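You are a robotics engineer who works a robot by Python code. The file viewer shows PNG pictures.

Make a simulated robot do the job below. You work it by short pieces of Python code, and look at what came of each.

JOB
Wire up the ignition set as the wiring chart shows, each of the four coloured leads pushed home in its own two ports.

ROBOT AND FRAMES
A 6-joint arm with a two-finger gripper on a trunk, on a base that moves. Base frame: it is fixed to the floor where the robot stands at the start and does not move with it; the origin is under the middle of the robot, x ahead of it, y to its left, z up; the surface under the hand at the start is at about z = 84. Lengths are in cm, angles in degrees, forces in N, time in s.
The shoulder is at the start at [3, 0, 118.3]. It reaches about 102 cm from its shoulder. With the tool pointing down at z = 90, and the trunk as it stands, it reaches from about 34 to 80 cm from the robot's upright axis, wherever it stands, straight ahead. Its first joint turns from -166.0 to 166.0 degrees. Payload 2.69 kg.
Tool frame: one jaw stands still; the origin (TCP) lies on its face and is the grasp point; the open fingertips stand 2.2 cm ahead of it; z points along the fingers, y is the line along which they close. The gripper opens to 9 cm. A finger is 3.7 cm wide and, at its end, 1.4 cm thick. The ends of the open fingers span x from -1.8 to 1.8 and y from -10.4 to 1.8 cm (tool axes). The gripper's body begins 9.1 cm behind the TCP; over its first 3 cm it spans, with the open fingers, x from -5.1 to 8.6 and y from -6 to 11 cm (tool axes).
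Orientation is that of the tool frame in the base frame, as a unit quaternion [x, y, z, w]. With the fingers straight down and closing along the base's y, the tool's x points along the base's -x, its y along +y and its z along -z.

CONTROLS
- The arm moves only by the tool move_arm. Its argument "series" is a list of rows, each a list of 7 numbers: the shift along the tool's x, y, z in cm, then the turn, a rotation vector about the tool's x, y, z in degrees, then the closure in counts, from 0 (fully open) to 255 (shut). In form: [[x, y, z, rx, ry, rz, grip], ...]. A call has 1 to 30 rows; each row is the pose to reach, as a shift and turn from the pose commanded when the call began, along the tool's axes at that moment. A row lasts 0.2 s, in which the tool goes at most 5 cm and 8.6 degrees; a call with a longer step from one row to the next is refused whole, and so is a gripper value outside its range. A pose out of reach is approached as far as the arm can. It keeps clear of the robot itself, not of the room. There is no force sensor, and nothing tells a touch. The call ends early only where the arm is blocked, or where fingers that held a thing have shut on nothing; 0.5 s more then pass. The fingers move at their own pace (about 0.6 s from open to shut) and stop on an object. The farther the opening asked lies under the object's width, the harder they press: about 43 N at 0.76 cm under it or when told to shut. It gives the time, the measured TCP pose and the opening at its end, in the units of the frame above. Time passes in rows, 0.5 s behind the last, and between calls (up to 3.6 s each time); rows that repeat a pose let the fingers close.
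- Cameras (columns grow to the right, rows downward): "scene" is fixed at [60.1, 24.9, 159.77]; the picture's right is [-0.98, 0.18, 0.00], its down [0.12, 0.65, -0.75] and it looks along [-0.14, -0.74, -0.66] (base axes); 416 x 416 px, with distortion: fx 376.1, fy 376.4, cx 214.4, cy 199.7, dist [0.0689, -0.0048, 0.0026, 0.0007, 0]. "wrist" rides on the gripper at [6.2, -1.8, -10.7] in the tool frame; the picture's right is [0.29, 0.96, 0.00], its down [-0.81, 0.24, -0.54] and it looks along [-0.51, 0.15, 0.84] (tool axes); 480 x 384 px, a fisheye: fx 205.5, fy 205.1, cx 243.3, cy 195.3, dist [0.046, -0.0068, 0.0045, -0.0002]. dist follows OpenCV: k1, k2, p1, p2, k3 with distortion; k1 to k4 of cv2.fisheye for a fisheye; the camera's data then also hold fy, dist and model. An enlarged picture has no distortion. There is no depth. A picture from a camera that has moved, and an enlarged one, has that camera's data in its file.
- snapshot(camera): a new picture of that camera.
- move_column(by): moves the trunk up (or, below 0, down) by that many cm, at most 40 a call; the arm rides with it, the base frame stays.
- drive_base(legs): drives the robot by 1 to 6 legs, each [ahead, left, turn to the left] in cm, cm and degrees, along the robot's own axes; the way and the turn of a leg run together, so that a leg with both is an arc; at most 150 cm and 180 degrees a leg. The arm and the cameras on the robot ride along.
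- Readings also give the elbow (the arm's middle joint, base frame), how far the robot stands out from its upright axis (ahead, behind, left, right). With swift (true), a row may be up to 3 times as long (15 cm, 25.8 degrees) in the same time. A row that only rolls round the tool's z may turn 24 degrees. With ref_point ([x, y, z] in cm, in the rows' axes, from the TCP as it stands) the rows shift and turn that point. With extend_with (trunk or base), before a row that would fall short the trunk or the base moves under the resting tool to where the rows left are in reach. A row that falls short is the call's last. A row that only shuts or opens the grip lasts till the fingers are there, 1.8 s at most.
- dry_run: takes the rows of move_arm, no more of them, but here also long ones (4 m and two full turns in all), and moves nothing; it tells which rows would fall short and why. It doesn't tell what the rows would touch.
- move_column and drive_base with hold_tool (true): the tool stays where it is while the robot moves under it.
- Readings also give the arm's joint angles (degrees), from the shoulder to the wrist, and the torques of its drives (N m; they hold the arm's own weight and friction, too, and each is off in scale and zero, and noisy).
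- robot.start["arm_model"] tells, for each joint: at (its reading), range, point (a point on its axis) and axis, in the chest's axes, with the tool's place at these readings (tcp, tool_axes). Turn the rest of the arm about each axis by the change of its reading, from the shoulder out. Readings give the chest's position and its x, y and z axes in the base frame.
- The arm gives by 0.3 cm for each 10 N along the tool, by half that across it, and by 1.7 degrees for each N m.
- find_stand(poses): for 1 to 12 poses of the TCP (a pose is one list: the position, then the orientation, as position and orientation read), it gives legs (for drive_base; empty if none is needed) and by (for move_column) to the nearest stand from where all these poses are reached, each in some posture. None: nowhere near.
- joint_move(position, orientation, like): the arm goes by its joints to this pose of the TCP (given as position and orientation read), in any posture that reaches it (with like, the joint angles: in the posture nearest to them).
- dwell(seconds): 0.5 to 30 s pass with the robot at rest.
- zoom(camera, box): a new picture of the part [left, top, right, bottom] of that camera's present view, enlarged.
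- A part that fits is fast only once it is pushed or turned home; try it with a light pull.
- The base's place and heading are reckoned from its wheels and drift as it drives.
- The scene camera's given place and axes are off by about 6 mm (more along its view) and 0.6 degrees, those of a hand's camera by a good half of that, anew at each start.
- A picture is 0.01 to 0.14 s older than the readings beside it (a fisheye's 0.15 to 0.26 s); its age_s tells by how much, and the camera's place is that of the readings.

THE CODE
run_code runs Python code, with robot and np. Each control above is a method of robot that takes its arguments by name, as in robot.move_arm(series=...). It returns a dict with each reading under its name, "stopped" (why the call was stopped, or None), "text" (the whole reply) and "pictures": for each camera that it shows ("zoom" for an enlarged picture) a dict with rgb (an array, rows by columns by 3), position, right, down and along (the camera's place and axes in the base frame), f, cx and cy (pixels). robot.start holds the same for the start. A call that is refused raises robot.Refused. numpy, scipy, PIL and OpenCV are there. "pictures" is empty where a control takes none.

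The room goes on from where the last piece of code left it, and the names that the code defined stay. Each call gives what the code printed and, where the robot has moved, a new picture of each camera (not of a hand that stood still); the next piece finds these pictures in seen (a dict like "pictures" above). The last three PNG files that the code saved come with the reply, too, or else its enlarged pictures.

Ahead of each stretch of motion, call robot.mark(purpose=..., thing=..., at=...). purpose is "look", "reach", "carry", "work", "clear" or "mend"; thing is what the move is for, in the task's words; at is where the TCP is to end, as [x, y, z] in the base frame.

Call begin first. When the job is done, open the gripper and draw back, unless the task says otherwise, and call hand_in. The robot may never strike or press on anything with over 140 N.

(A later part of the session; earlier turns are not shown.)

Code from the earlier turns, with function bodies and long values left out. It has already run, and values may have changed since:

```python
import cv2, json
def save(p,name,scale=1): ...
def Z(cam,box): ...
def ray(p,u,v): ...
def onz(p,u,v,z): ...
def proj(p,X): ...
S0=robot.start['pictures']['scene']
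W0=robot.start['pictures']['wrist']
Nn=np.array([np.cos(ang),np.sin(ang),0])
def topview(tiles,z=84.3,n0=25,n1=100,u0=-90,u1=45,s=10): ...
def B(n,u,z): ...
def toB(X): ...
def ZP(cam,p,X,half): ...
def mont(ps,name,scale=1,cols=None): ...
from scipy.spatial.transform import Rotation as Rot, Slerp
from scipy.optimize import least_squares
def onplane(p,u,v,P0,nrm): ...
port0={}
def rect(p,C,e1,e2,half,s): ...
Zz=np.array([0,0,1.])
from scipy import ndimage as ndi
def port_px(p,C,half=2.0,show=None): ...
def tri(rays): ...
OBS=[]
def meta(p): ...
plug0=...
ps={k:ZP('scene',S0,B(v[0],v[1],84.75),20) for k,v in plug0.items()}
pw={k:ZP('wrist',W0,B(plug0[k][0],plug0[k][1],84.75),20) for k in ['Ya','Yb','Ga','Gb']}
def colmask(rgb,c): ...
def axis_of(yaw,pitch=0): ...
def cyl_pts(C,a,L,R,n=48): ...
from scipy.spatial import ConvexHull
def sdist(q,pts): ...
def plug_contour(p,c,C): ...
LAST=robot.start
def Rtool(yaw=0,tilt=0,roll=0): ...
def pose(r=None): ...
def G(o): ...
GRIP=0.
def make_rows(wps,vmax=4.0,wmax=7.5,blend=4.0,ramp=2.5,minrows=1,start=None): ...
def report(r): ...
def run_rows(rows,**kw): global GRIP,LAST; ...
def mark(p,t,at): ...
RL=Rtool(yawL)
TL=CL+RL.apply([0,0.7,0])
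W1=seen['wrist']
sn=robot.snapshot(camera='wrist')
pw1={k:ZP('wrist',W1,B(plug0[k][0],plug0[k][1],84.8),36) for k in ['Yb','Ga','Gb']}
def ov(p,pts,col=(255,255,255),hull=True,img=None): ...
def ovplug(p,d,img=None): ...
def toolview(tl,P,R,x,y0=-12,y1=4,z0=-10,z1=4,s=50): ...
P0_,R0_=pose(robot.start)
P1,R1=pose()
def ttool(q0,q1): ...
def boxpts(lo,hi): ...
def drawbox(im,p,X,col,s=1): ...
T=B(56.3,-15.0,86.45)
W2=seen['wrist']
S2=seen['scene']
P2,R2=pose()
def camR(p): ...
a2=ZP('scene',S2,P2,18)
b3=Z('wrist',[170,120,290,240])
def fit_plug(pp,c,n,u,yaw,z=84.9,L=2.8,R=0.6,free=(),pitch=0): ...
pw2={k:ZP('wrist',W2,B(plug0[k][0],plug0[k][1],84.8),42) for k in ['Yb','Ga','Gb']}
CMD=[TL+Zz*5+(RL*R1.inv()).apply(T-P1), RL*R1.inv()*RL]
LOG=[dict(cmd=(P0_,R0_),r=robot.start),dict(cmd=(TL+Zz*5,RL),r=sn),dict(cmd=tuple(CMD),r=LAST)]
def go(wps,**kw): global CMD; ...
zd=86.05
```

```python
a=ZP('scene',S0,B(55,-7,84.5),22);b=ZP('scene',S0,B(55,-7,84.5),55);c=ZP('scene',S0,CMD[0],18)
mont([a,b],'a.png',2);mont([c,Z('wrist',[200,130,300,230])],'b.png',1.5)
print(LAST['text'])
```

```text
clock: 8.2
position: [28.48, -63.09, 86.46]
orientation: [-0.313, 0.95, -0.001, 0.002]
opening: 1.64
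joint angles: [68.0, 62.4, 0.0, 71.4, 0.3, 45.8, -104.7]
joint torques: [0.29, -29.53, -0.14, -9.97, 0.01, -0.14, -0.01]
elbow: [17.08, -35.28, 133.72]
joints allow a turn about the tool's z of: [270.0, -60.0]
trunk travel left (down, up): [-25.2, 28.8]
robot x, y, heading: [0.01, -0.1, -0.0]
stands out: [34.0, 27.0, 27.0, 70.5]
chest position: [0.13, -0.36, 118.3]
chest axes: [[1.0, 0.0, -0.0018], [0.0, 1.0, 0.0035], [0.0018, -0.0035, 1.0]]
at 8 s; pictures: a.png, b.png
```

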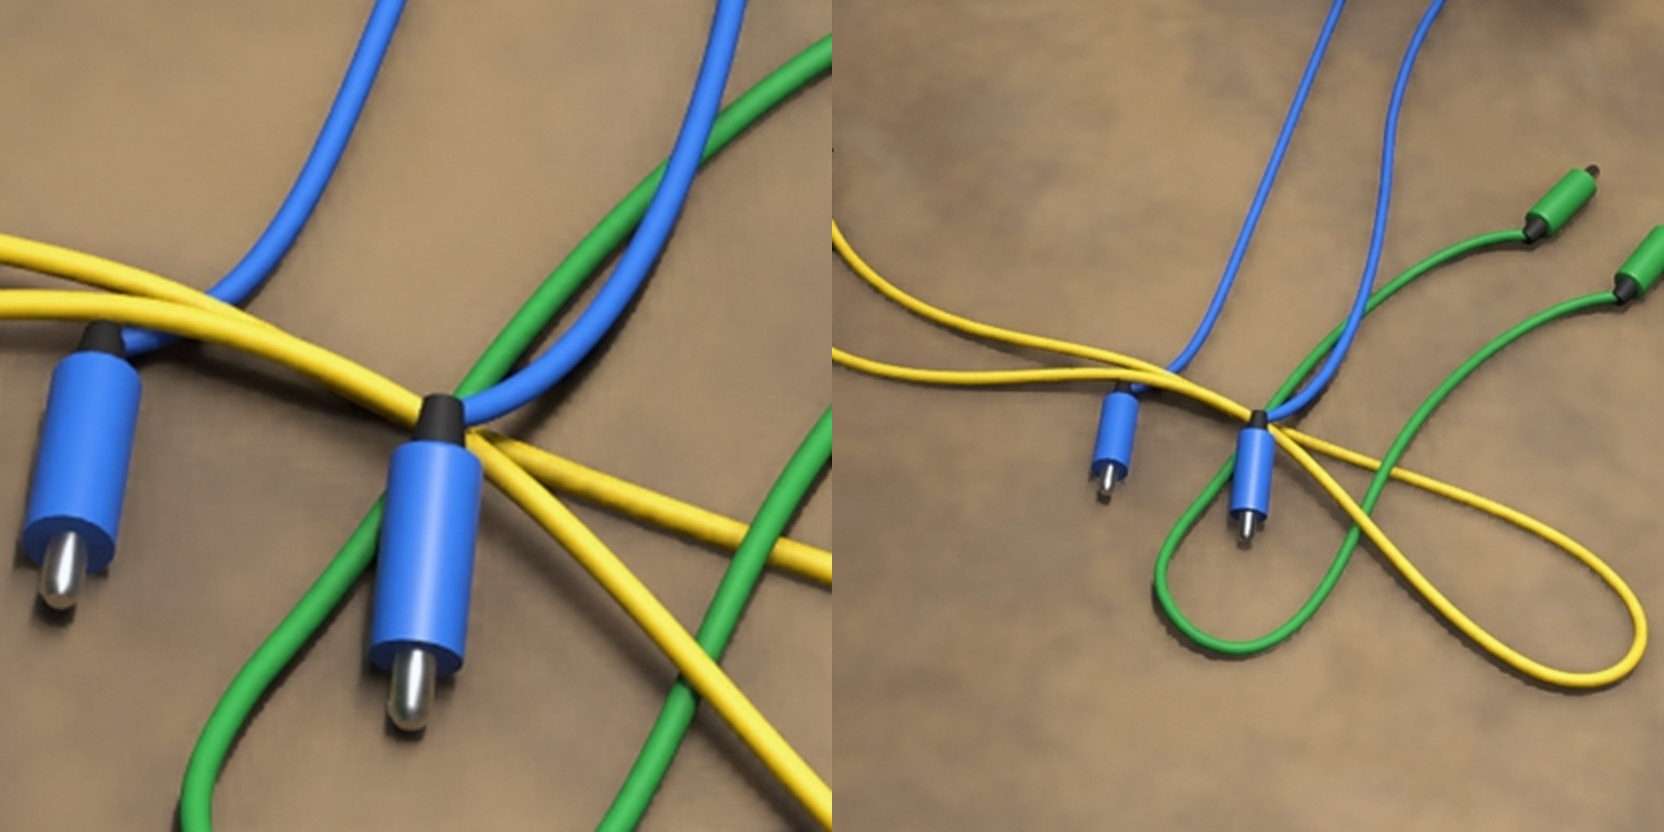

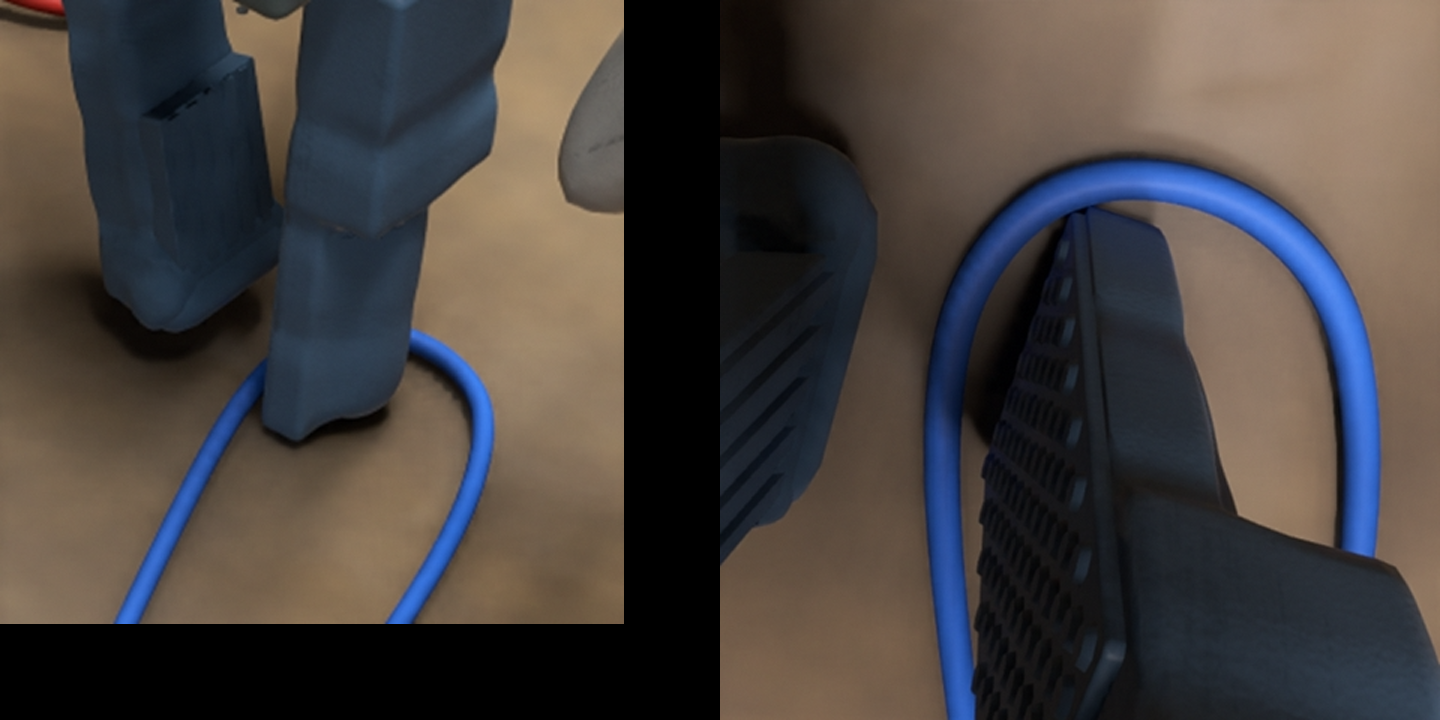

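```python
r=go([(B(56.5,-51,zd+0.05),RL,GRIP)],vmax=2.0)
a=ZP('scene',S0,B(55,-14,84.5),25);b=ZP('scene',S0,B(58,-14,84.5),65)
mont([a,b],'a.png',2)
```

```text
t 10.2 TCP(n,u,z) [ 56.66 -51.3   86.48] open 1.64 stopped None 
  j [74.8, 74.8, 0.0, 43.7, 0.3, 61.1, -111.4] tq [1.31, -32.06, 0.07, -11.41, -0.05, -0.2, -0.01] trunk [-25.2, 28.8]
  rows 8 err [ 0.16 -0.3   0.38] [ 0.1  -0.24  0.12]
at 11 s; pictures: scene, wrist, a.png
```

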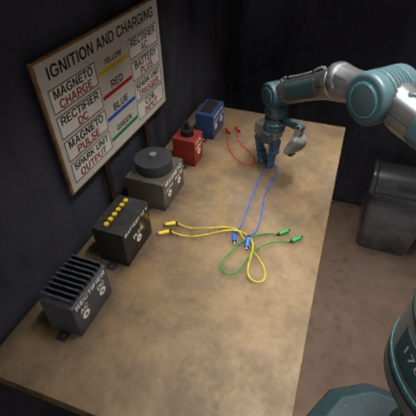

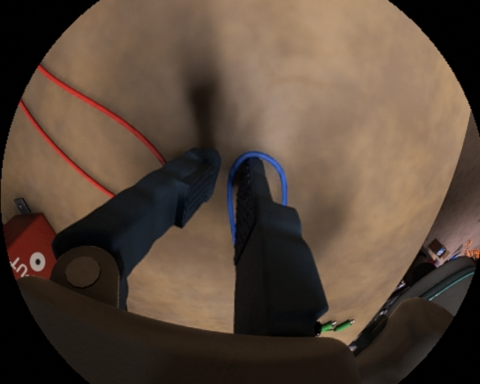

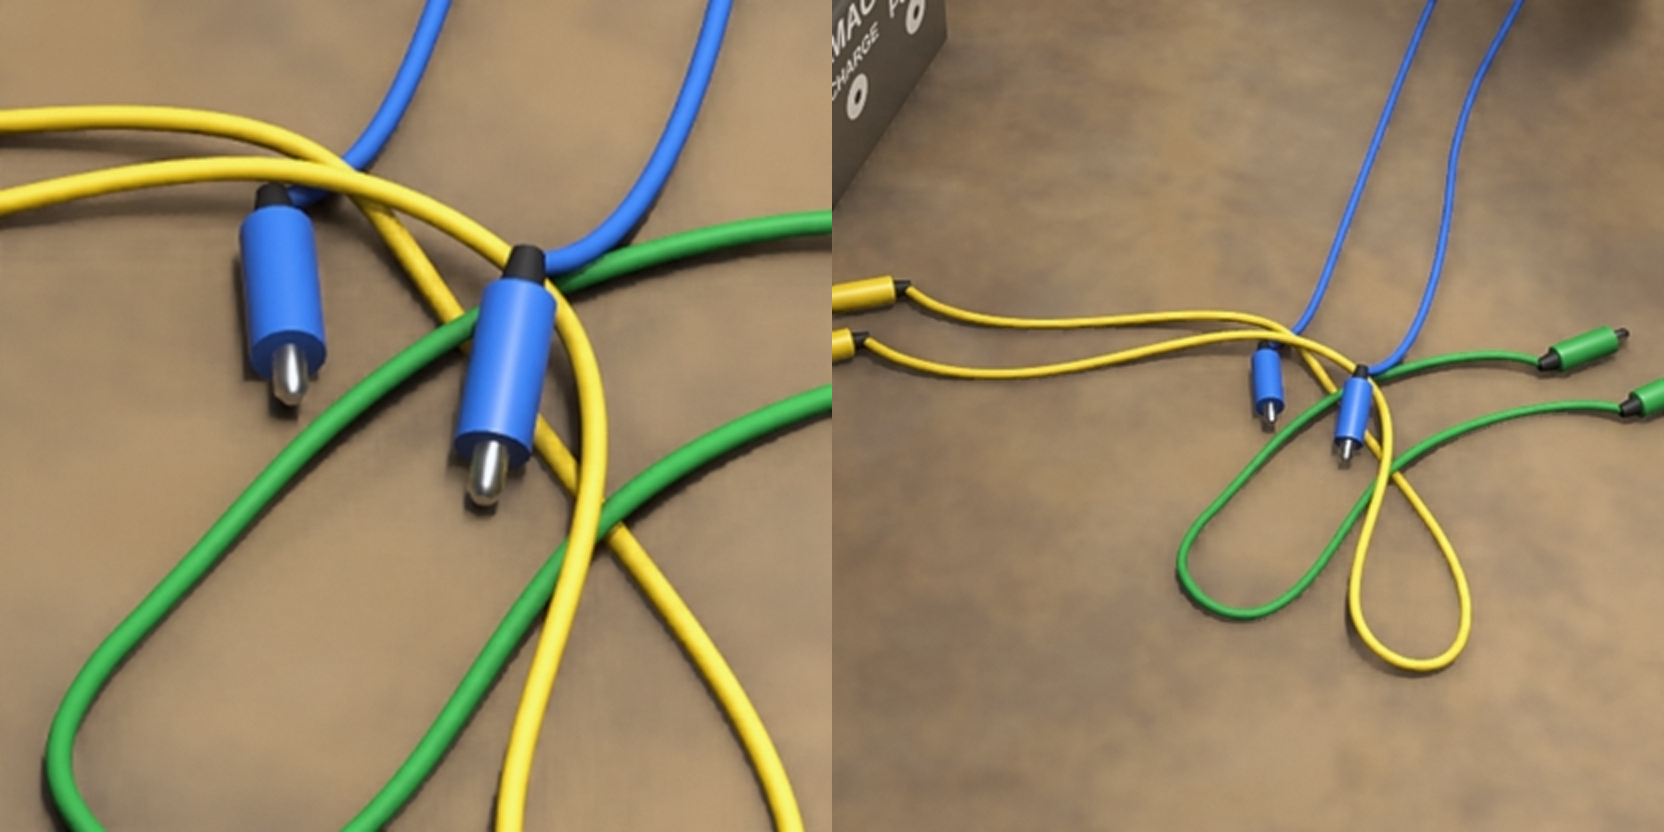

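```python
ZB=84.25;PHI=26
def grasp_pose(n,u,yaw,phi=PHI,xc=-0.9,gap=0.1,zb=None):
    R=Rtool(yaw,0,phi);f=np.radians(phi)
    zc=2.2-(0.6+(0.6+gap)*np.sin(f))/np.cos(f)
    return B(n,u,(zb or ZB)+0.6)-R.apply([xc,-0.6-gap,zc]),R
d=fit_plug([ps['Rb']],'R',*plug0['Rb'],z=84.85);print(d)
Tg,Rg=grasp_pose(d['n'],d['u'],d['yaw'])
shift=B(5.0,-33,0)
def drive(shift):
    global LAST,CMD
    x0,y0,h0=LAST['robot x, y, heading'];Rh=Rot.from_euler('z',h0,degrees=True)
    leg=Rh.inv().apply(shift)
    r=robot.drive_base(legs=[[float(leg[0]),float(leg[1]),0.]]);LAST=r;report(r)
    x1,y1,h1=r['robot x, y, heading'];dR=Rot.from_euler('z',h1-h0,degrees=True)
    CMD=[np.array([x1,y1,0])+dR.apply(CMD[0]-np.array([x0,y0,0])),dR*CMD[1]]
    P,R=pose(r);LOG.append(dict(cmd=tuple(CMD),r=r))
    print('  base',toB(np.array([x1,y1,0])).round(2),h1,'err',toB(P-CMD[0]).round(2),toB(np.degrees((R*CMD[1].inv()).as_rotvec())).round(2));return r
mark('reach','first plug of the red lead',Tg)
r=go([(CMD[0]+B(0,0.6,4),RL,GRIP),(Tg-shift+Zz*4.5,Rg,G(1.35))],vmax=4)
if not r['stopped']: r=drive(shift)
```

```text
{'n': 73.432, 'u': -69.974, 'yaw': -53.565, 'z': 84.85, 'L': 2.8, 'R': 0.6, 'pitch': 0.0, 'res': 0.017}
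t 14.9 TCP(n,u,z) [ 68.06 -36.43  91.18] open 1.36 stopped None 
  j [68.1, 65.9, 0.0, 59.4, 32.6, 51.5, -4.2] tq [1.67, -30.37, 0.1, -11.18, 0.65, -0.06, -0.07] trunk [-25.2, 28.8]
  rows 20 err [ 0.07 -0.24  0.45] [-0.03 -0.05 -0.16]
t 17.4 TCP(n,u,z) [ 72.73 -69.02  91.08] open 1.36 stopped None 
  j [68.1, 65.9, 0.0, 59.6, 32.6, 51.4, -4.4] tq [1.52, -30.54, 0.28, -11.31, 0.78, 0.07, -0.14] trunk [-25.2, 28.8]
  base [  4.71 -32.33   0.  ] 0.1 err [ 0.03 -0.71  0.35] [-0.06 -0.07 -0.1 ]
at 17 s; pictures: scene, wrist
```

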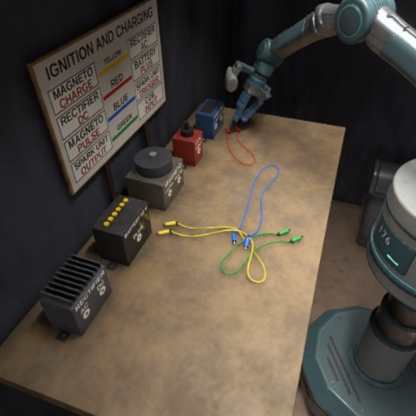

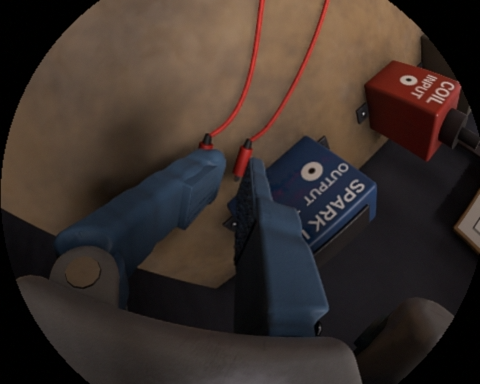

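```python
MT=np.array([6.22,-1.81,-10.69])
MR=Rot.from_matrix(np.array([[0.2877,0.9577,0.0],[-0.8085,0.2429,-0.536],[-0.5134,0.1542,0.8442]]).T).as_matrix()
def attach(p,P,R):
    q=dict(p);q['position']=P+R.apply(MT);M=R.as_matrix()@MR;q['right'],q['down'],q['along']=M[:,0],M[:,1],M[:,2];return q
def pose_from_cam(p):
    R=Rot.from_matrix(camR(p)@MR.T);return p['position']-R.apply(MT),R
AM=robot.start['arm_model']
def fk(r):
    X=np.array(AM['tcp'],float);R=Rot.from_matrix(np.array(AM['tool_axes']).T)
    for i in range(6,-1,-1):
        ax=np.array(AM['axis'][i])
        if not ax.any(): continue
        Q=Rot.from_rotvec(ax/np.linalg.norm(ax)*np.radians(r['joint angles'][i]-AM['at'][i]));p0=np.array(AM['point'][i])
        X=p0+Q.apply(X-p0);R=Q*R
    C=Rot.from_matrix(np.array(r['chest axes']).T);return np.array(r['chest position'])+C.apply(X),C*R
def dpose(a,b): return np.r_[toB(a[0]-b[0]),toB(np.degrees((a[1]*b[1].inv()).as_rotvec()))].round(2)
for l in LOG: print(dpose(pose(l['r']),l['cmd']),dpose(fk(l['r']),l['cmd']))
W=seen['wrist'];sn=robot.snapshot(camera='wrist');print(sn['text'])
print(dpose(pose(sn),CMD),dpose(pose_from_cam(W),CMD),dpose(pose_from_cam(sn['pictures']['wrist']),CMD))
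for W_,l in ((W0,LOG[0]),(W1,LOG[1]),(W2,LOG[2])): print(dpose(pose_from_cam(W_),l['cmd']))
a=ZP('scene',S0,CMD[0]-Zz*2,18);b=Z('wrist',[180,115,280,215]);mont([a,b],'a.png',2)
for k in ('OUTPUT','INPUT'):
    zc=ZP('wrist',W,port0[k],36);q,Pp,dia=port_px(zc,port0[k],2.5);print(k,toB(Pp),dia);OBS.append(dict(cam='wrist',p=meta(zc),q=q,name=k,stand=1))
```

```text
[0. 0. 0. 0. 0. 0.] [-0.38 -0.01  0.22 -0.14 -0.22  0.01]
Traceback (most recent call last):
  File "code19", line 18, in <module>
    for l in LOG: print(dpose(pose(l['r']),l['cmd']),dpose(fk(l['r']),l['cmd']))
                              ~~~~^^^^^^^^
  File "code9", line 10, in pose
    return np.array(r['position'],float),Rot.from_quat(r['orientation'])
                    ~^^^^^^^^^^^^
KeyError: 'position'
at 17 s; pictures: none, as the robot has not moved
```

```python
LOG[1]['r']={'position':[41.68,-42.11,91.64],'orientation':[-0.314,0.949,-0.003,-0.001],'joint angles':[47.4,45.7,0.0,98.8,-0.4,35.1,-83.5],'chest position':[0.18,-0.22,118.23],'chest axes':[[1.0,0.0,-0.0025],[0.0,1.0,0.0023],[0.0025,-0.0023,1.0]]}
for l in LOG: print(dpose(pose(l['r']),l['cmd']),dpose(fk(l['r']),l['cmd']))
W=seen['wrist'];sn=robot.snapshot(camera='wrist')
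print(dpose(pose_from_cam(W),CMD),dpose(pose_from_cam(sn['pictures']['wrist']),CMD))
for W_,l in ((W0,LOG[0]),(W1,LOG[1]),(W2,LOG[2])): print(dpose(pose_from_cam(W_),l['cmd']))
a=ZP('scene',S0,CMD[0]-Zz*2,18);b=Z('wrist',[180,115,280,215]);mont([a,b],'a.png',2)
for k in ('OUTPUT','INPUT'):
    zc=ZP('wrist',W,port0[k],36);q,Pp,dia=port_px(zc,port0[k],2.5);print(k,toB(Pp),dia);OBS.append(dict(cam='wrist',p=meta(zc),q=q,name=k,stand=1))
```

```text
[0. 0. 0. 0. 0. 0.] [-0.38 -0.01  0.22 -0.14 -0.22  0.01]
[-0.27 -0.13  0.24 -0.31 -0.18  0.27] [-0.54 -0.16  0.33 -0.32 -0.25  0.09]
[-0.04 -0.08  0.08 -0.09  0.08 -0.19] [-0.36 -0.12  0.36 -0.09  0.04 -0.03]
[-0.08 -0.1   0.41  0.1  -0.24  0.12] [-0.27  0.03  0.6   0.02 -0.38  0.15]
[ 0.16 -0.3   0.38  0.1  -0.24  0.12] [-0.18 -0.34  0.61  0.04 -0.4   0.11]
[ 0.07 -0.24  0.45 -0.03 -0.05 -0.16] [-0.13 -0.26  0.69 -0.21 -0.29 -0.06]
[ 0.03 -0.71  0.35 -0.06 -0.07 -0.1 ] [-0.02 -0.7   0.51 -0.21 -0.23 -0.09]
[ 0.17 -0.84  0.18 -0.14 -0.21 -0.13] [ 0.17 -0.84  0.18 -0.14 -0.21 -0.13]
[-0.02 -0.08  0.04 -0.11 -0.09  0.1 ]
[-0.17 -0.14  0.15 -0.36 -0.17  0.19]
[-0.18 -0.11  0.11 -0.01  0.16 -0.21]
OUTPUT [ 80.         -63.5925179   87.99753002] 0.6858818031961569
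INPUT [ 80.         -46.55944975  88.08326025] 0.6782517735098607
at 17 s; pictures: a.png
```

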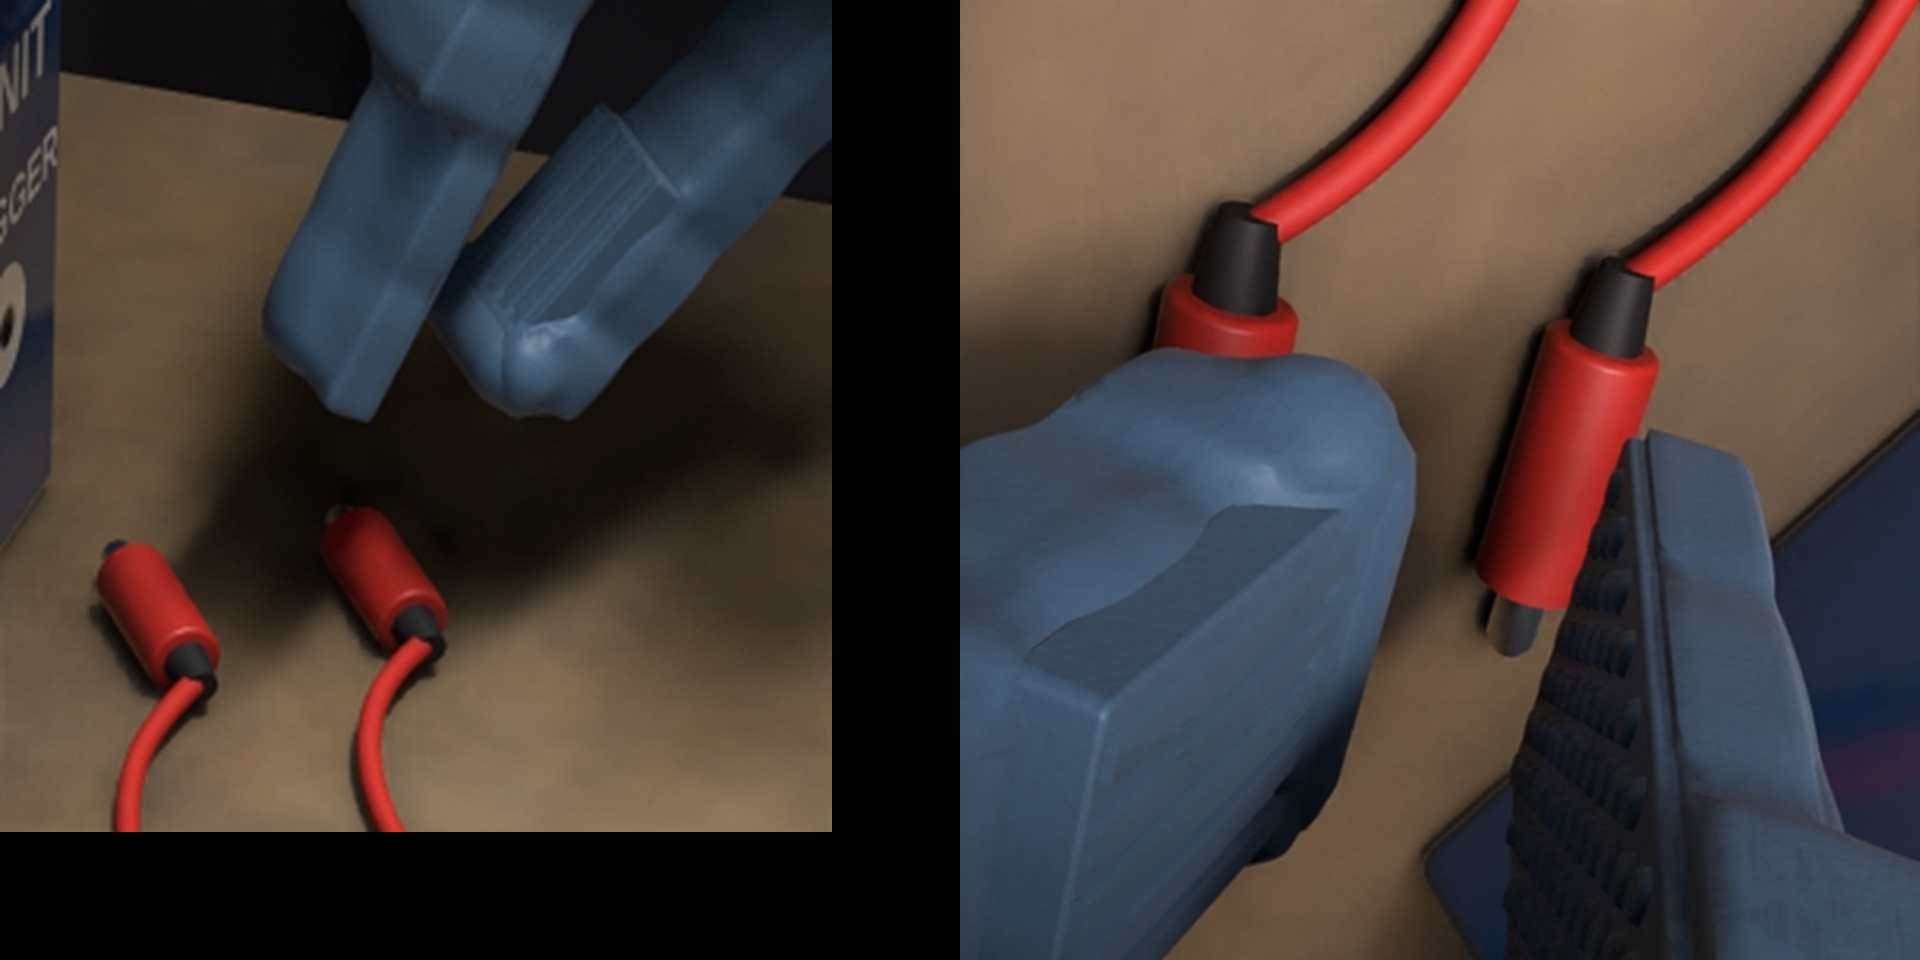

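```python
I3=Rot.identity();O3=np.zeros(3)
bt=attach(b,O3,I3)
K1=onz(bt,345.8,215.3,2.2);K2=onz(bt,389.8,228.3,2.2);print('corners in tool',K1,K2)
def est_pose(W=None):
    W=W or seen['wrist'];Pa,Ra=pose();Pb,Rb=pose_from_cam(W)
    return (Pa+Pb)/2,Rot.concatenate([Ra,Rb]).mean()
P,R=est_pose();print(toB(P))
dA=fit_plug([a],'R',*plug0['Ra'],z=84.85);dB=fit_plug([ps['Rb']],'R',*plug0['Rb'],z=84.85);dA0=fit_plug([ps['Ra']],'R',*plug0['Ra'],z=84.85)
bw=attach(b,P,R);dW=fit_plug([bw],'R',*plug0['Ra'],z=84.85);print(dA,dA0,dB,dW,fit_plug([bw],'R',*plug0['Ra'],z=84.85,free=('z',)),sep='\n')
def Cof(d): return B(d['n'],d['u'],d['z'])
def f(t):
    bw_=attach(b,P+t,R)
    e1=(proj(bw_,Cof(dA))-proj(bw,Cof(dW)))[0]/60
    e2=(proj(a,P+t+R.apply([K1,K2]))-np.array([[184.8,210.3],[164.8,203.8]])).ravel()/30
    return np.r_[e1,e2]
s=least_squares(f,O3);print('t',toB(s.x),s.fun)
print('plug Rb rel. to TCP (n,u,z)',toB(Cof(dB)-P-s.x))
mont([ovplug(a,dB,ovplug(a,dA)),ovplug(attach(b,P+s.x,R),dB,ovplug(bw,dW))],'a.png',1.5)
```

```text
corners in tool [1.46536518 0.23488128 2.2       ] [1.45907404 0.92739173 2.2       ]
[ 72.79882804 -69.08776902  90.99505892]
{'n': 76.566, 'u': -67.598, 'yaw': -53.275, 'z': 84.85, 'L': 2.8, 'R': 0.6, 'pitch': 0.0, 'res': 0.013}
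{'n': 76.555, 'u': -67.565, 'yaw': -53.662, 'z': 84.85, 'L': 2.8, 'R': 0.6, 'pitch': 0.0, 'res': 0.013}
{'n': 73.432, 'u': -69.974, 'yaw': -53.565, 'z': 84.85, 'L': 2.8, 'R': 0.6, 'pitch': 0.0, 'res': 0.017}
{'n': 76.043, 'u': -67.823, 'yaw': -50.146, 'z': 84.85, 'L': 2.8, 'R': 0.6, 'pitch': 0.0, 'res': 0.024}
{'n': 76.624, 'u': -67.888, 'yaw': -51.09, 'z': 84.156, 'L': 2.8, 'R': 0.6, 'pitch': 0.0, 'res': 0.02}
t [0.09862342 0.23585031 0.40700104] [ 0.03330541  0.05021369 -0.04650912 -0.03008728  0.01569582 -0.00354681]
plug Rb rel. to TCP (n,u,z) [ 0.53454854 -1.12208129 -6.55205997]
at 17 s; pictures: a.png
```

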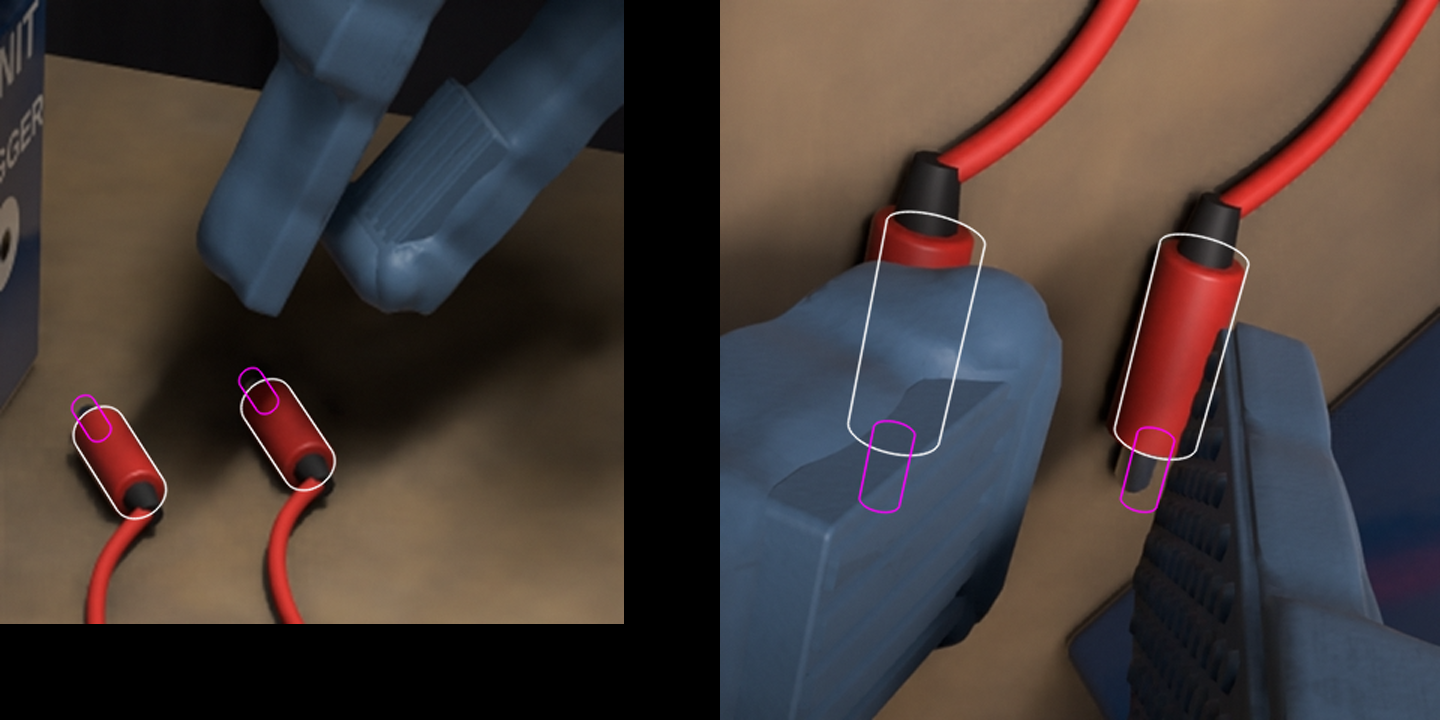

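```python
def prof_pts(C,a,prof,n=48):
    e1=np.cross(a,Zz if abs(a[2])<0.95 else Nn);e1/=np.linalg.norm(e1);e2=np.cross(a,e1)
    t=np.linspace(0,2*np.pi,n,endpoint=False)[:,None];c=np.cos(t)*e1+np.sin(t)*e2
    return np.vstack([C+a*s_+r_*c for s_,r_ in prof])
ims=[]
for p,k in ((pw['Ga'],'Ga'),(pw1['Ga'],'Ga'),(pw2['Ga'],'Ga')):
    d=fit_plug([p],'G',*plug0[k],z=84.85);ax=axis_of(d['yaw']);v=p['position']-Cof(d);e2=np.cross(ax,v);e2/=np.linalg.norm(e2)
    im,aa=rect(p,Cof(d),ax,e2,2.6,160);im=(255*(im/255.)**0.7).astype(np.uint8)
    for s_ in np.arange(-2.4,2.5,0.2):
        for r_ in np.arange(-0.8,0.9,0.2): cv2.circle(im,(int(round((s_+2.6)*160)),int(round((r_+2.6)*160))),2 if abs(s_-round(s_))<0.01 else 1,(255,255,255),-1)
    ims.append(im[416-170:416+170])
mont(ims,'a.png',1.3,1)
```

```text
at 17 s; pictures: a.png
```

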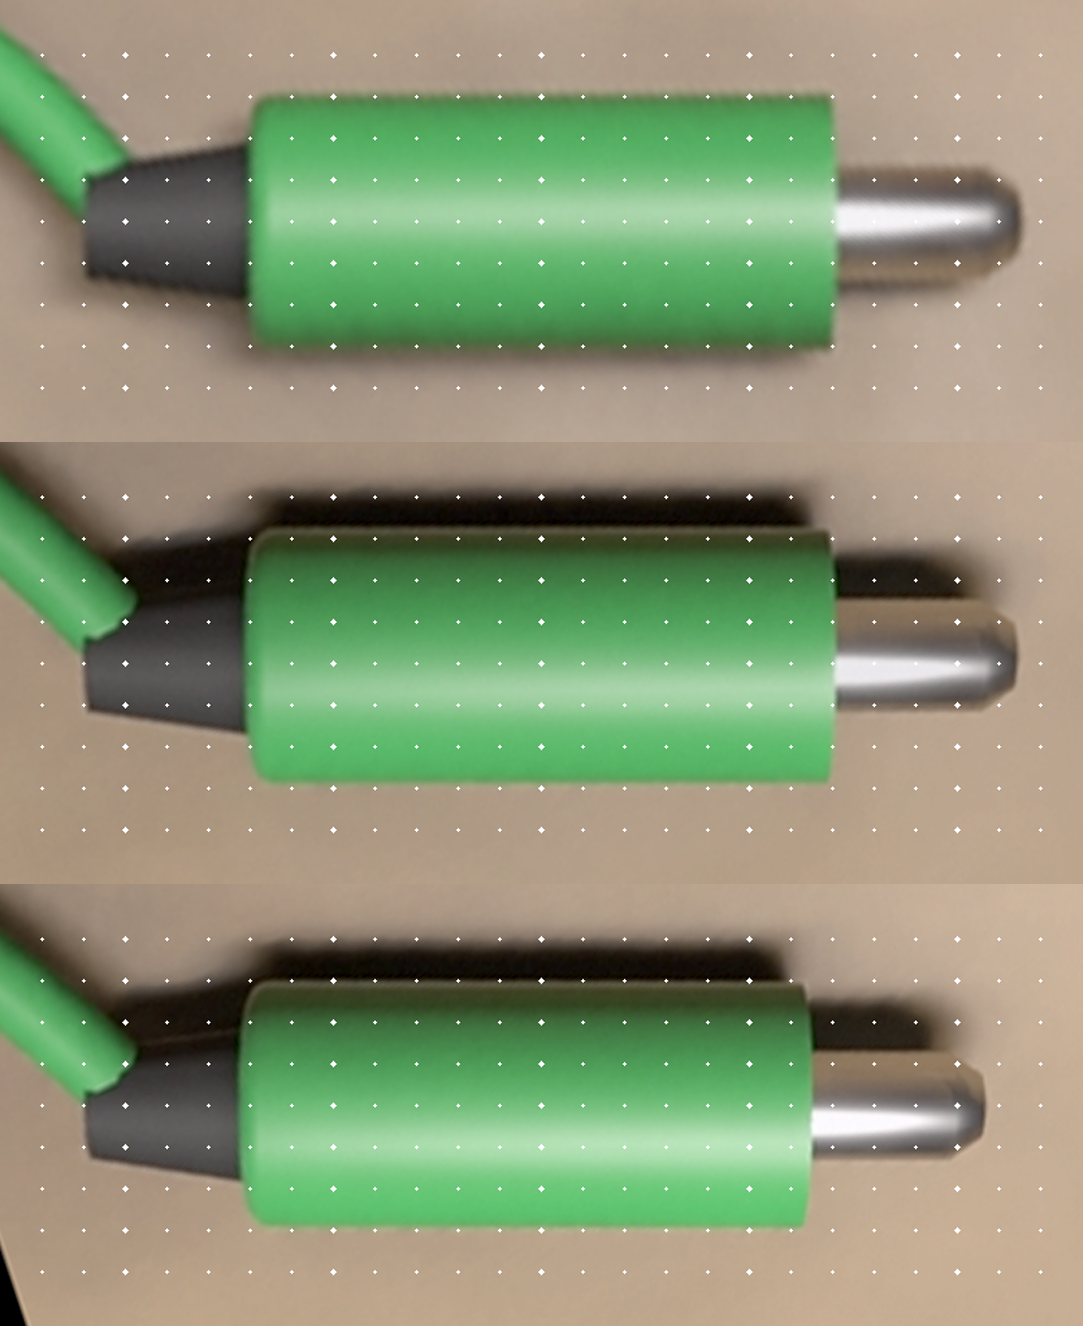

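```python
BODY=[(1.4,0.6),(-1.3,0.6),(-1.37,0.565),(-1.4,0.5)];CONE=[(-1.4,0.38),(-2.2,0.22)];PIN=[(1.4,0.27),(2.08,0.27),(2.25,0.17),(2.3,0.02)]
def hull2(p,C,a,prof):
    q=proj(p,prof_pts(C,a,prof));return q[ConvexHull(q).vertices]
def samp(h,step=3):
    pts=[];ns=[]
    e=np.roll(h,-1,0)-h;L=np.linalg.norm(e,axis=1);s=np.r_[0,np.cumsum(L)]
    t=np.arange(0,s[-1],step);i=np.searchsorted(s,t,'right')-1
    d=e[i]/L[i,None];return h[i]+d*(t-s[i])[:,None],np.stack([d[:,1],-d[:,0]],1)
def fingermask(p):
    x=cv2.GaussianBlur(np.asarray(p['rgb']).astype(np.float32),(0,0),1.2);r,g,b_=x[...,0],x[...,1],x[...,2]
    m=(b_>r*1.04)&(b_>=g)&(b_<g*1.5)&(b_>30)
    return cv2.morphologyEx(m.astype(np.uint8),cv2.MORPH_OPEN,np.ones((9,9),np.uint8))
def edges(p,C,a,rng,occ=None):
    sc=p['f']/((C-p['position'])@p['along'])
    hb,hc,hp=[hull2(p,C,a,pr) for pr in (BODY,CONE,PIN)]
    pts,ns=samp(hb,max(1.5,sc*0.05))
    back=(p['position']-C)@a<0
    k=sdist(hc if back else hp,pts)>0.08*sc
    H,Wd=p['rgb'].shape[:2];k&=(pts.min(1)>5)&(pts[:,0]<Wd-6)&(pts[:,1]<H-6)
    pts,ns=pts[k],ns[k]
    if occ is not None:
        dt=cv2.distanceTransform((occ==0).astype(np.uint8),cv2.DIST_L2,3)
        k=dt[pts[:,1].astype(int),pts[:,0].astype(int)]>0.08*sc;pts,ns=pts[k],ns[k]
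    im=cv2.GaussianBlur((np.asarray(p['rgb']).astype(np.float32)/255)**0.7,(0,0),0.6)
    t=np.arange(-max(rng*sc,2),max(rng*sc,2)+.01,0.25)
    X=(pts[:,None,:]+ns[:,None,:]*t[None,:,None]).astype(np.float32)
    v=np.stack([ndi.map_coordinates(im[...,c],[X[...,1],X[...,0]],order=3,mode='nearest') for c in range(3)],-1)
    g=np.linalg.norm(np.gradient(v,axis=1),axis=2);j=g.argmax(1);k=(j>0)&(j<len(t)-1)
    return (pts+ns*t[j][:,None])[k],sc
def refine(pp,C,a,occs=None,z=None,level=True,rngs=(0.2,0.12,0.08)):
    occs=occs or [None]*len(pp)
    ab=toB(a);x=np.r_[toB(C),np.degrees(np.arctan2(ab[1],ab[0])),np.degrees(np.arcsin(ab[2]))]
    if z is not None: x[2]=z
    idx=[0,1,3]+([2] if z is None else [])+([] if level else [4])
    for rng in rngs:
        E=[edges(p,B(*x[:3]),axis_of(x[3],x[4]),rng,o) for p,o in zip(pp,occs)]
        def f(y):
            xx=x.copy();xx[idx]=y;Pp=prof_pts(B(*xx[:3]),axis_of(xx[3],xx[4]),BODY)
            return np.concatenate([sdist(proj(p,Pp),e)/sc for p,(e,sc) in zip(pp,E)])
        s=least_squares(f,x[idx],loss='soft_l1',f_scale=0.03,x_scale=np.array([1,1,1,20,20.])[idx])
        s=least_squares(f,s.x,loss='cauchy',f_scale=0.015,x_scale=np.array([1,1,1,20,20.])[idx]);x[idx]=s.x
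    return dict(n=x[0],u=x[1],z=x[2],yaw=x[3],pitch=x[4],res=np.median(abs(s.fun)),N=len(s.fun))
def Aof(d): return axis_of(d['yaw'],d['pitch'])
def sh(d): return {k:round(float(v),3) for k,v in d.items()}
def ovplug(p,d,img=None):
    for pr,col in ((BODY,(255,255,255)),(CONE,(0,255,255)),(PIN,(255,0,255))): img=ov(p,prof_pts(Cof(d),Aof(d),pr),col,img=img)
    return img
dA=refine([a],Cof(dA),Aof(dA),z=84.85);dB=refine([ps['Rb']],Cof(dB),Aof(dB),z=84.85)
oc=fingermask(b)
dW=refine([bw],Cof(dW),axis_of(-53.5),[oc],z=84.85);dW2=refine([bw],Cof(dW),Aof(dW),[oc],rngs=(0.2,0.15,0.1,0.06))
for d in (dA,dB,dW,dW2): print(sh(d))
dW=dW2
s=least_squares(f,O3);print('t',toB(s.x),s.fun)
print('plug Rb rel. to TCP (n,u,z)',toB(Cof(dB)-P-s.x))
dB2=dict(dW2);dB2['n']+=dB['n']-dA['n'];dB2['u']+=dB['u']-dA['u'];print('wrist only',toB(Cof(dB2)-P))
mont([ovplug(a,dB,ovplug(a,dA)),ovplug(attach(b,P+s.x,R),dB,ovplug(bw,dW)),ovplug(bw,dB2)],'a.png',1.4)
for k in ('Ga','Gb'):
  for p in (pw[k],pw1[k],pw2[k]):
    d=fit_plug([p],'G',*plug0[k],z=84.85);print(k,sh(refine([p],Cof(d),Aof(d))),p['position'][2])
```

```text
{'n': 76.558, 'u': -67.549, 'z': 84.85, 'yaw': -52.908, 'pitch': 0.0, 'res': 0.01, 'N': 116.0}
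{'n': 73.409, 'u': -69.92, 'z': 84.85, 'yaw': -53.139, 'pitch': 0.0, 'res': 0.012, 'N': 105.0}
{'n': 75.958, 'u': -67.846, 'z': 84.85, 'yaw': -53.471, 'pitch': 0.0, 'res': 0.003, 'N': 100.0}
{'n': 76.048, 'u': -67.856, 'z': 84.74, 'yaw': -53.638, 'pitch': 0.0, 'res': 0.002, 'N': 100.0}
t [0.08123301 0.32370813 0.46607761] [ 0.04963415  0.07447665 -0.05371052 -0.03802398  0.00801646 -0.01164744]
plug Rb rel. to TCP (n,u,z) [ 0.52879165 -1.15640859 -6.61113653]
wrist only [ 0.10035121 -1.13966667 -6.25464096]
Ga {'n': 47.348, 'u': -18.613, 'z': 88.071, 'yaw': -106.645, 'pitch': 0.0, 'res': 0.003, 'N': 150.0} 128.83
Ga {'n': 48.151, 'u': -19.028, 'z': 85.244, 'yaw': -106.739, 'pitch': 0.0, 'res': 0.002, 'N': 165.0} 102.28
Ga {'n': 48.037, 'u': -18.96, 'z': 84.694, 'yaw': -106.821, 'pitch': 0.0, 'res': 0.001, 'N': 169.0} 96.99
Gb {'n': 44.068, 'u': -17.777, 'z': 85.398, 'yaw': -106.64, 'pitch': 0.0, 'res': 0.002, 'N': 156.0} 128.83
Gb {'n': 44.288, 'u': -17.846, 'z': 85.049, 'yaw': -106.705, 'pitch': 0.0, 'res': 0.0, 'N': 162.0} 102.28
Gb {'n': 44.326, 'u': -17.834, 'z': 84.687, 'yaw': -106.809, 'pitch': 0.0, 'res': 0.001, 'N': 173.0} 96.99
at 17 s; pictures: none, as the robot has not moved
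```

```python
rel=B(0.31,-1.15,-6.43)
Tg,Rg=grasp_pose(0,0,-53.6,zb=-0.6)
dlt=rel+Tg;print(toB(dlt),dpose((O3,Rg),(O3,R)))
r=go([(CMD[0]+dlt+Zz*0.75,Rg*R.inv()*CMD[1],GRIP)],vmax=1.6)
def look_jaws(name='a.png',half=15):
    global a,b,P,R,bw,bt
    b=Z('wrist',[185,140,285,240]);P,R=est_pose(b);bw=attach(b,P,R);bt=attach(b,O3,I3)
    a=ZP('scene',S0,P+R.apply([0,-0.6,1]),half);mont([a,b],name,2)
look_jaws()
```

```text
[-0.13791763 -0.36207342 -5.0526531 ] [ 0.    0.    0.    0.1   0.14 -0.02]
t 18.6 TCP(n,u,z) [ 72.75 -69.28  86.73] open 1.36 stopped None 
  j [68.3, 70.4, 0.0, 57.3, 33.6, 49.7, -6.1] tq [0.74, -31.94, 0.09, -10.57, 0.59, -0.1, -0.06] trunk [-25.2, 28.8]
  rows 5 err [ 0.19 -0.6   0.31] [-0.16 -0.21 -0.08]
at 19 s; pictures: scene, wrist, a.png
```

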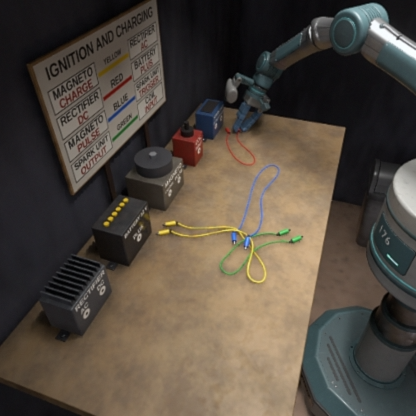

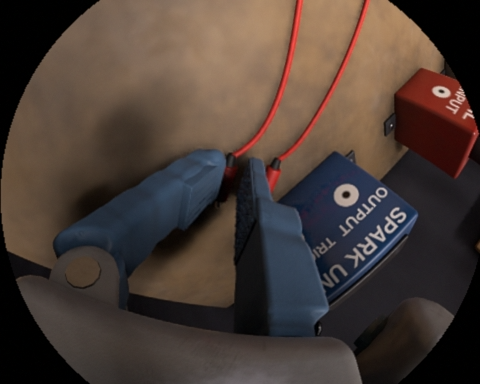

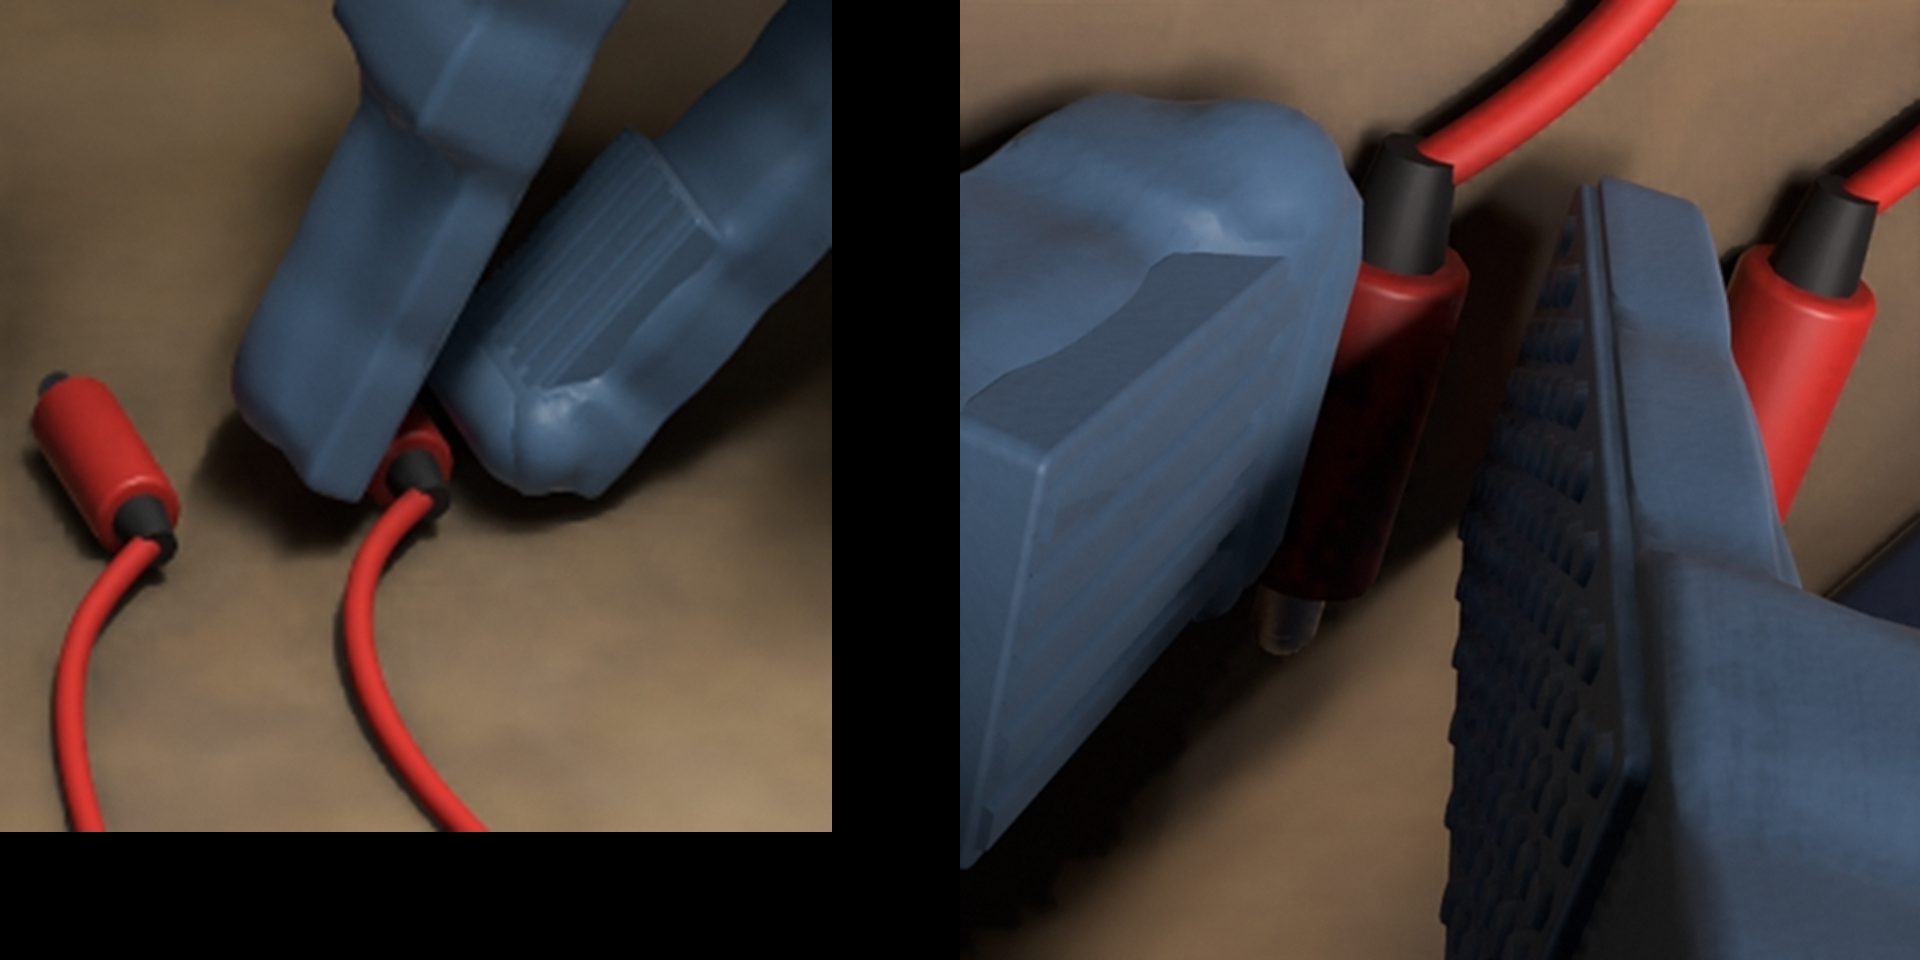

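```python
oc=fingermask(b)
C0=P-Tg-Zz*0.75
dW=refine([bw],C0,axis_of(-53.6),[oc],rngs=(0.25,0.15,0.1,0.06));print(sh(dW),'in tool',R.inv().apply(Cof(dW)-P).round(2),'to go',toB(Cof(dW)-P+Tg).round(2))
def f(t):
    bw_=attach(b,P+t,R)
    e1=(proj(bw_,Cof(dB))-proj(bw,Cof(dW)))[0]/80
    e2=(proj(a,P+t+R.apply([K1,K2]))-np.array([[356/2,501/2],[310/2,486/2]])).ravel()/36
    return np.r_[e1,e2]
s=least_squares(f,O3);print('t',toB(s.x),s.fun);print('in tool',R.inv().apply(Cof(dB)-P-s.x).round(2),'to go',toB(Cof(dB)-P-s.x+Tg).round(2))
def gam(im,g=0.6): return (255*(np.asarray(im)/255.)**g).astype(np.uint8)
mont([gam(ovplug(bw,dW))],'b.png',2)
```

```text
{'n': 73.164, 'u': -70.017, 'z': 84.352, 'yaw': -53.73, 'pitch': 0.0, 'res': 0.002, 'N': 74.0} in tool [-0.84 -1.09  2.04] to go [-0.01  0.05 -0.94]
t [0.13756496 0.12609196 0.42268023] [ 0.05485483  0.09388801 -0.0508567  -0.04982381 -0.00290035 -0.0179315 ]
in tool [-0.93 -1.    2.01] to go [ 0.09  0.02 -0.86]
at 19 s; pictures: b.png
```

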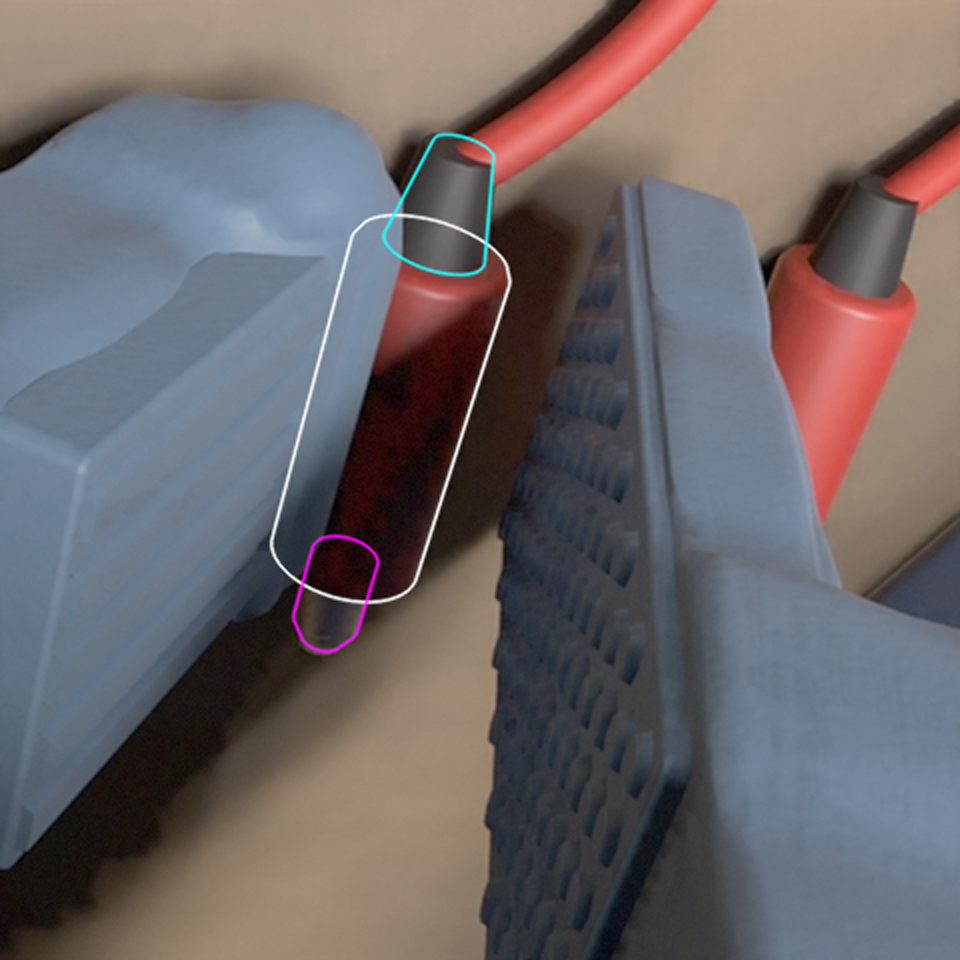

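```python
def go(wps,grip=None,**kw):
    global CMD
    rows=make_rows(wps,start=tuple(CMD),**kw)
    if grip is not None: rows.append(rows[-1][:6]+[float(round(grip))])
    assert len(rows)<=30,len(rows)
    r=run_rows(rows);P,R=pose(r)
    CMD=[np.array(wps[-1][0],float),wps[-1][1]]
    LOG.append(dict(cmd=tuple(CMD),r=r))
    print('  rows',len(rows),'err',dpose((P,R),CMD))
    if r['stopped']: print(r['text'])
    return r
r=go([(CMD[0]+B(0,0.03,-1.0),CMD[1],GRIP)],vmax=1.2,grip=G(0.42))
look_jaws()
```

```text
t 20.4 TCP(n,u,z) [ 72.95 -69.49  86.13] open 0.79 stopped None 
  j [68.2, 71.5, 0.0, 56.0, 33.1, 49.7, -5.5] tq [0.52, -27.73, 0.5, -9.45, 0.53, -0.56, -0.13] trunk [-25.2, 28.8]
  rows 4 err [ 0.39 -0.84  0.71 -0.35 -0.03 -0.18]
at 20 s; pictures: scene, wrist, a.png
```

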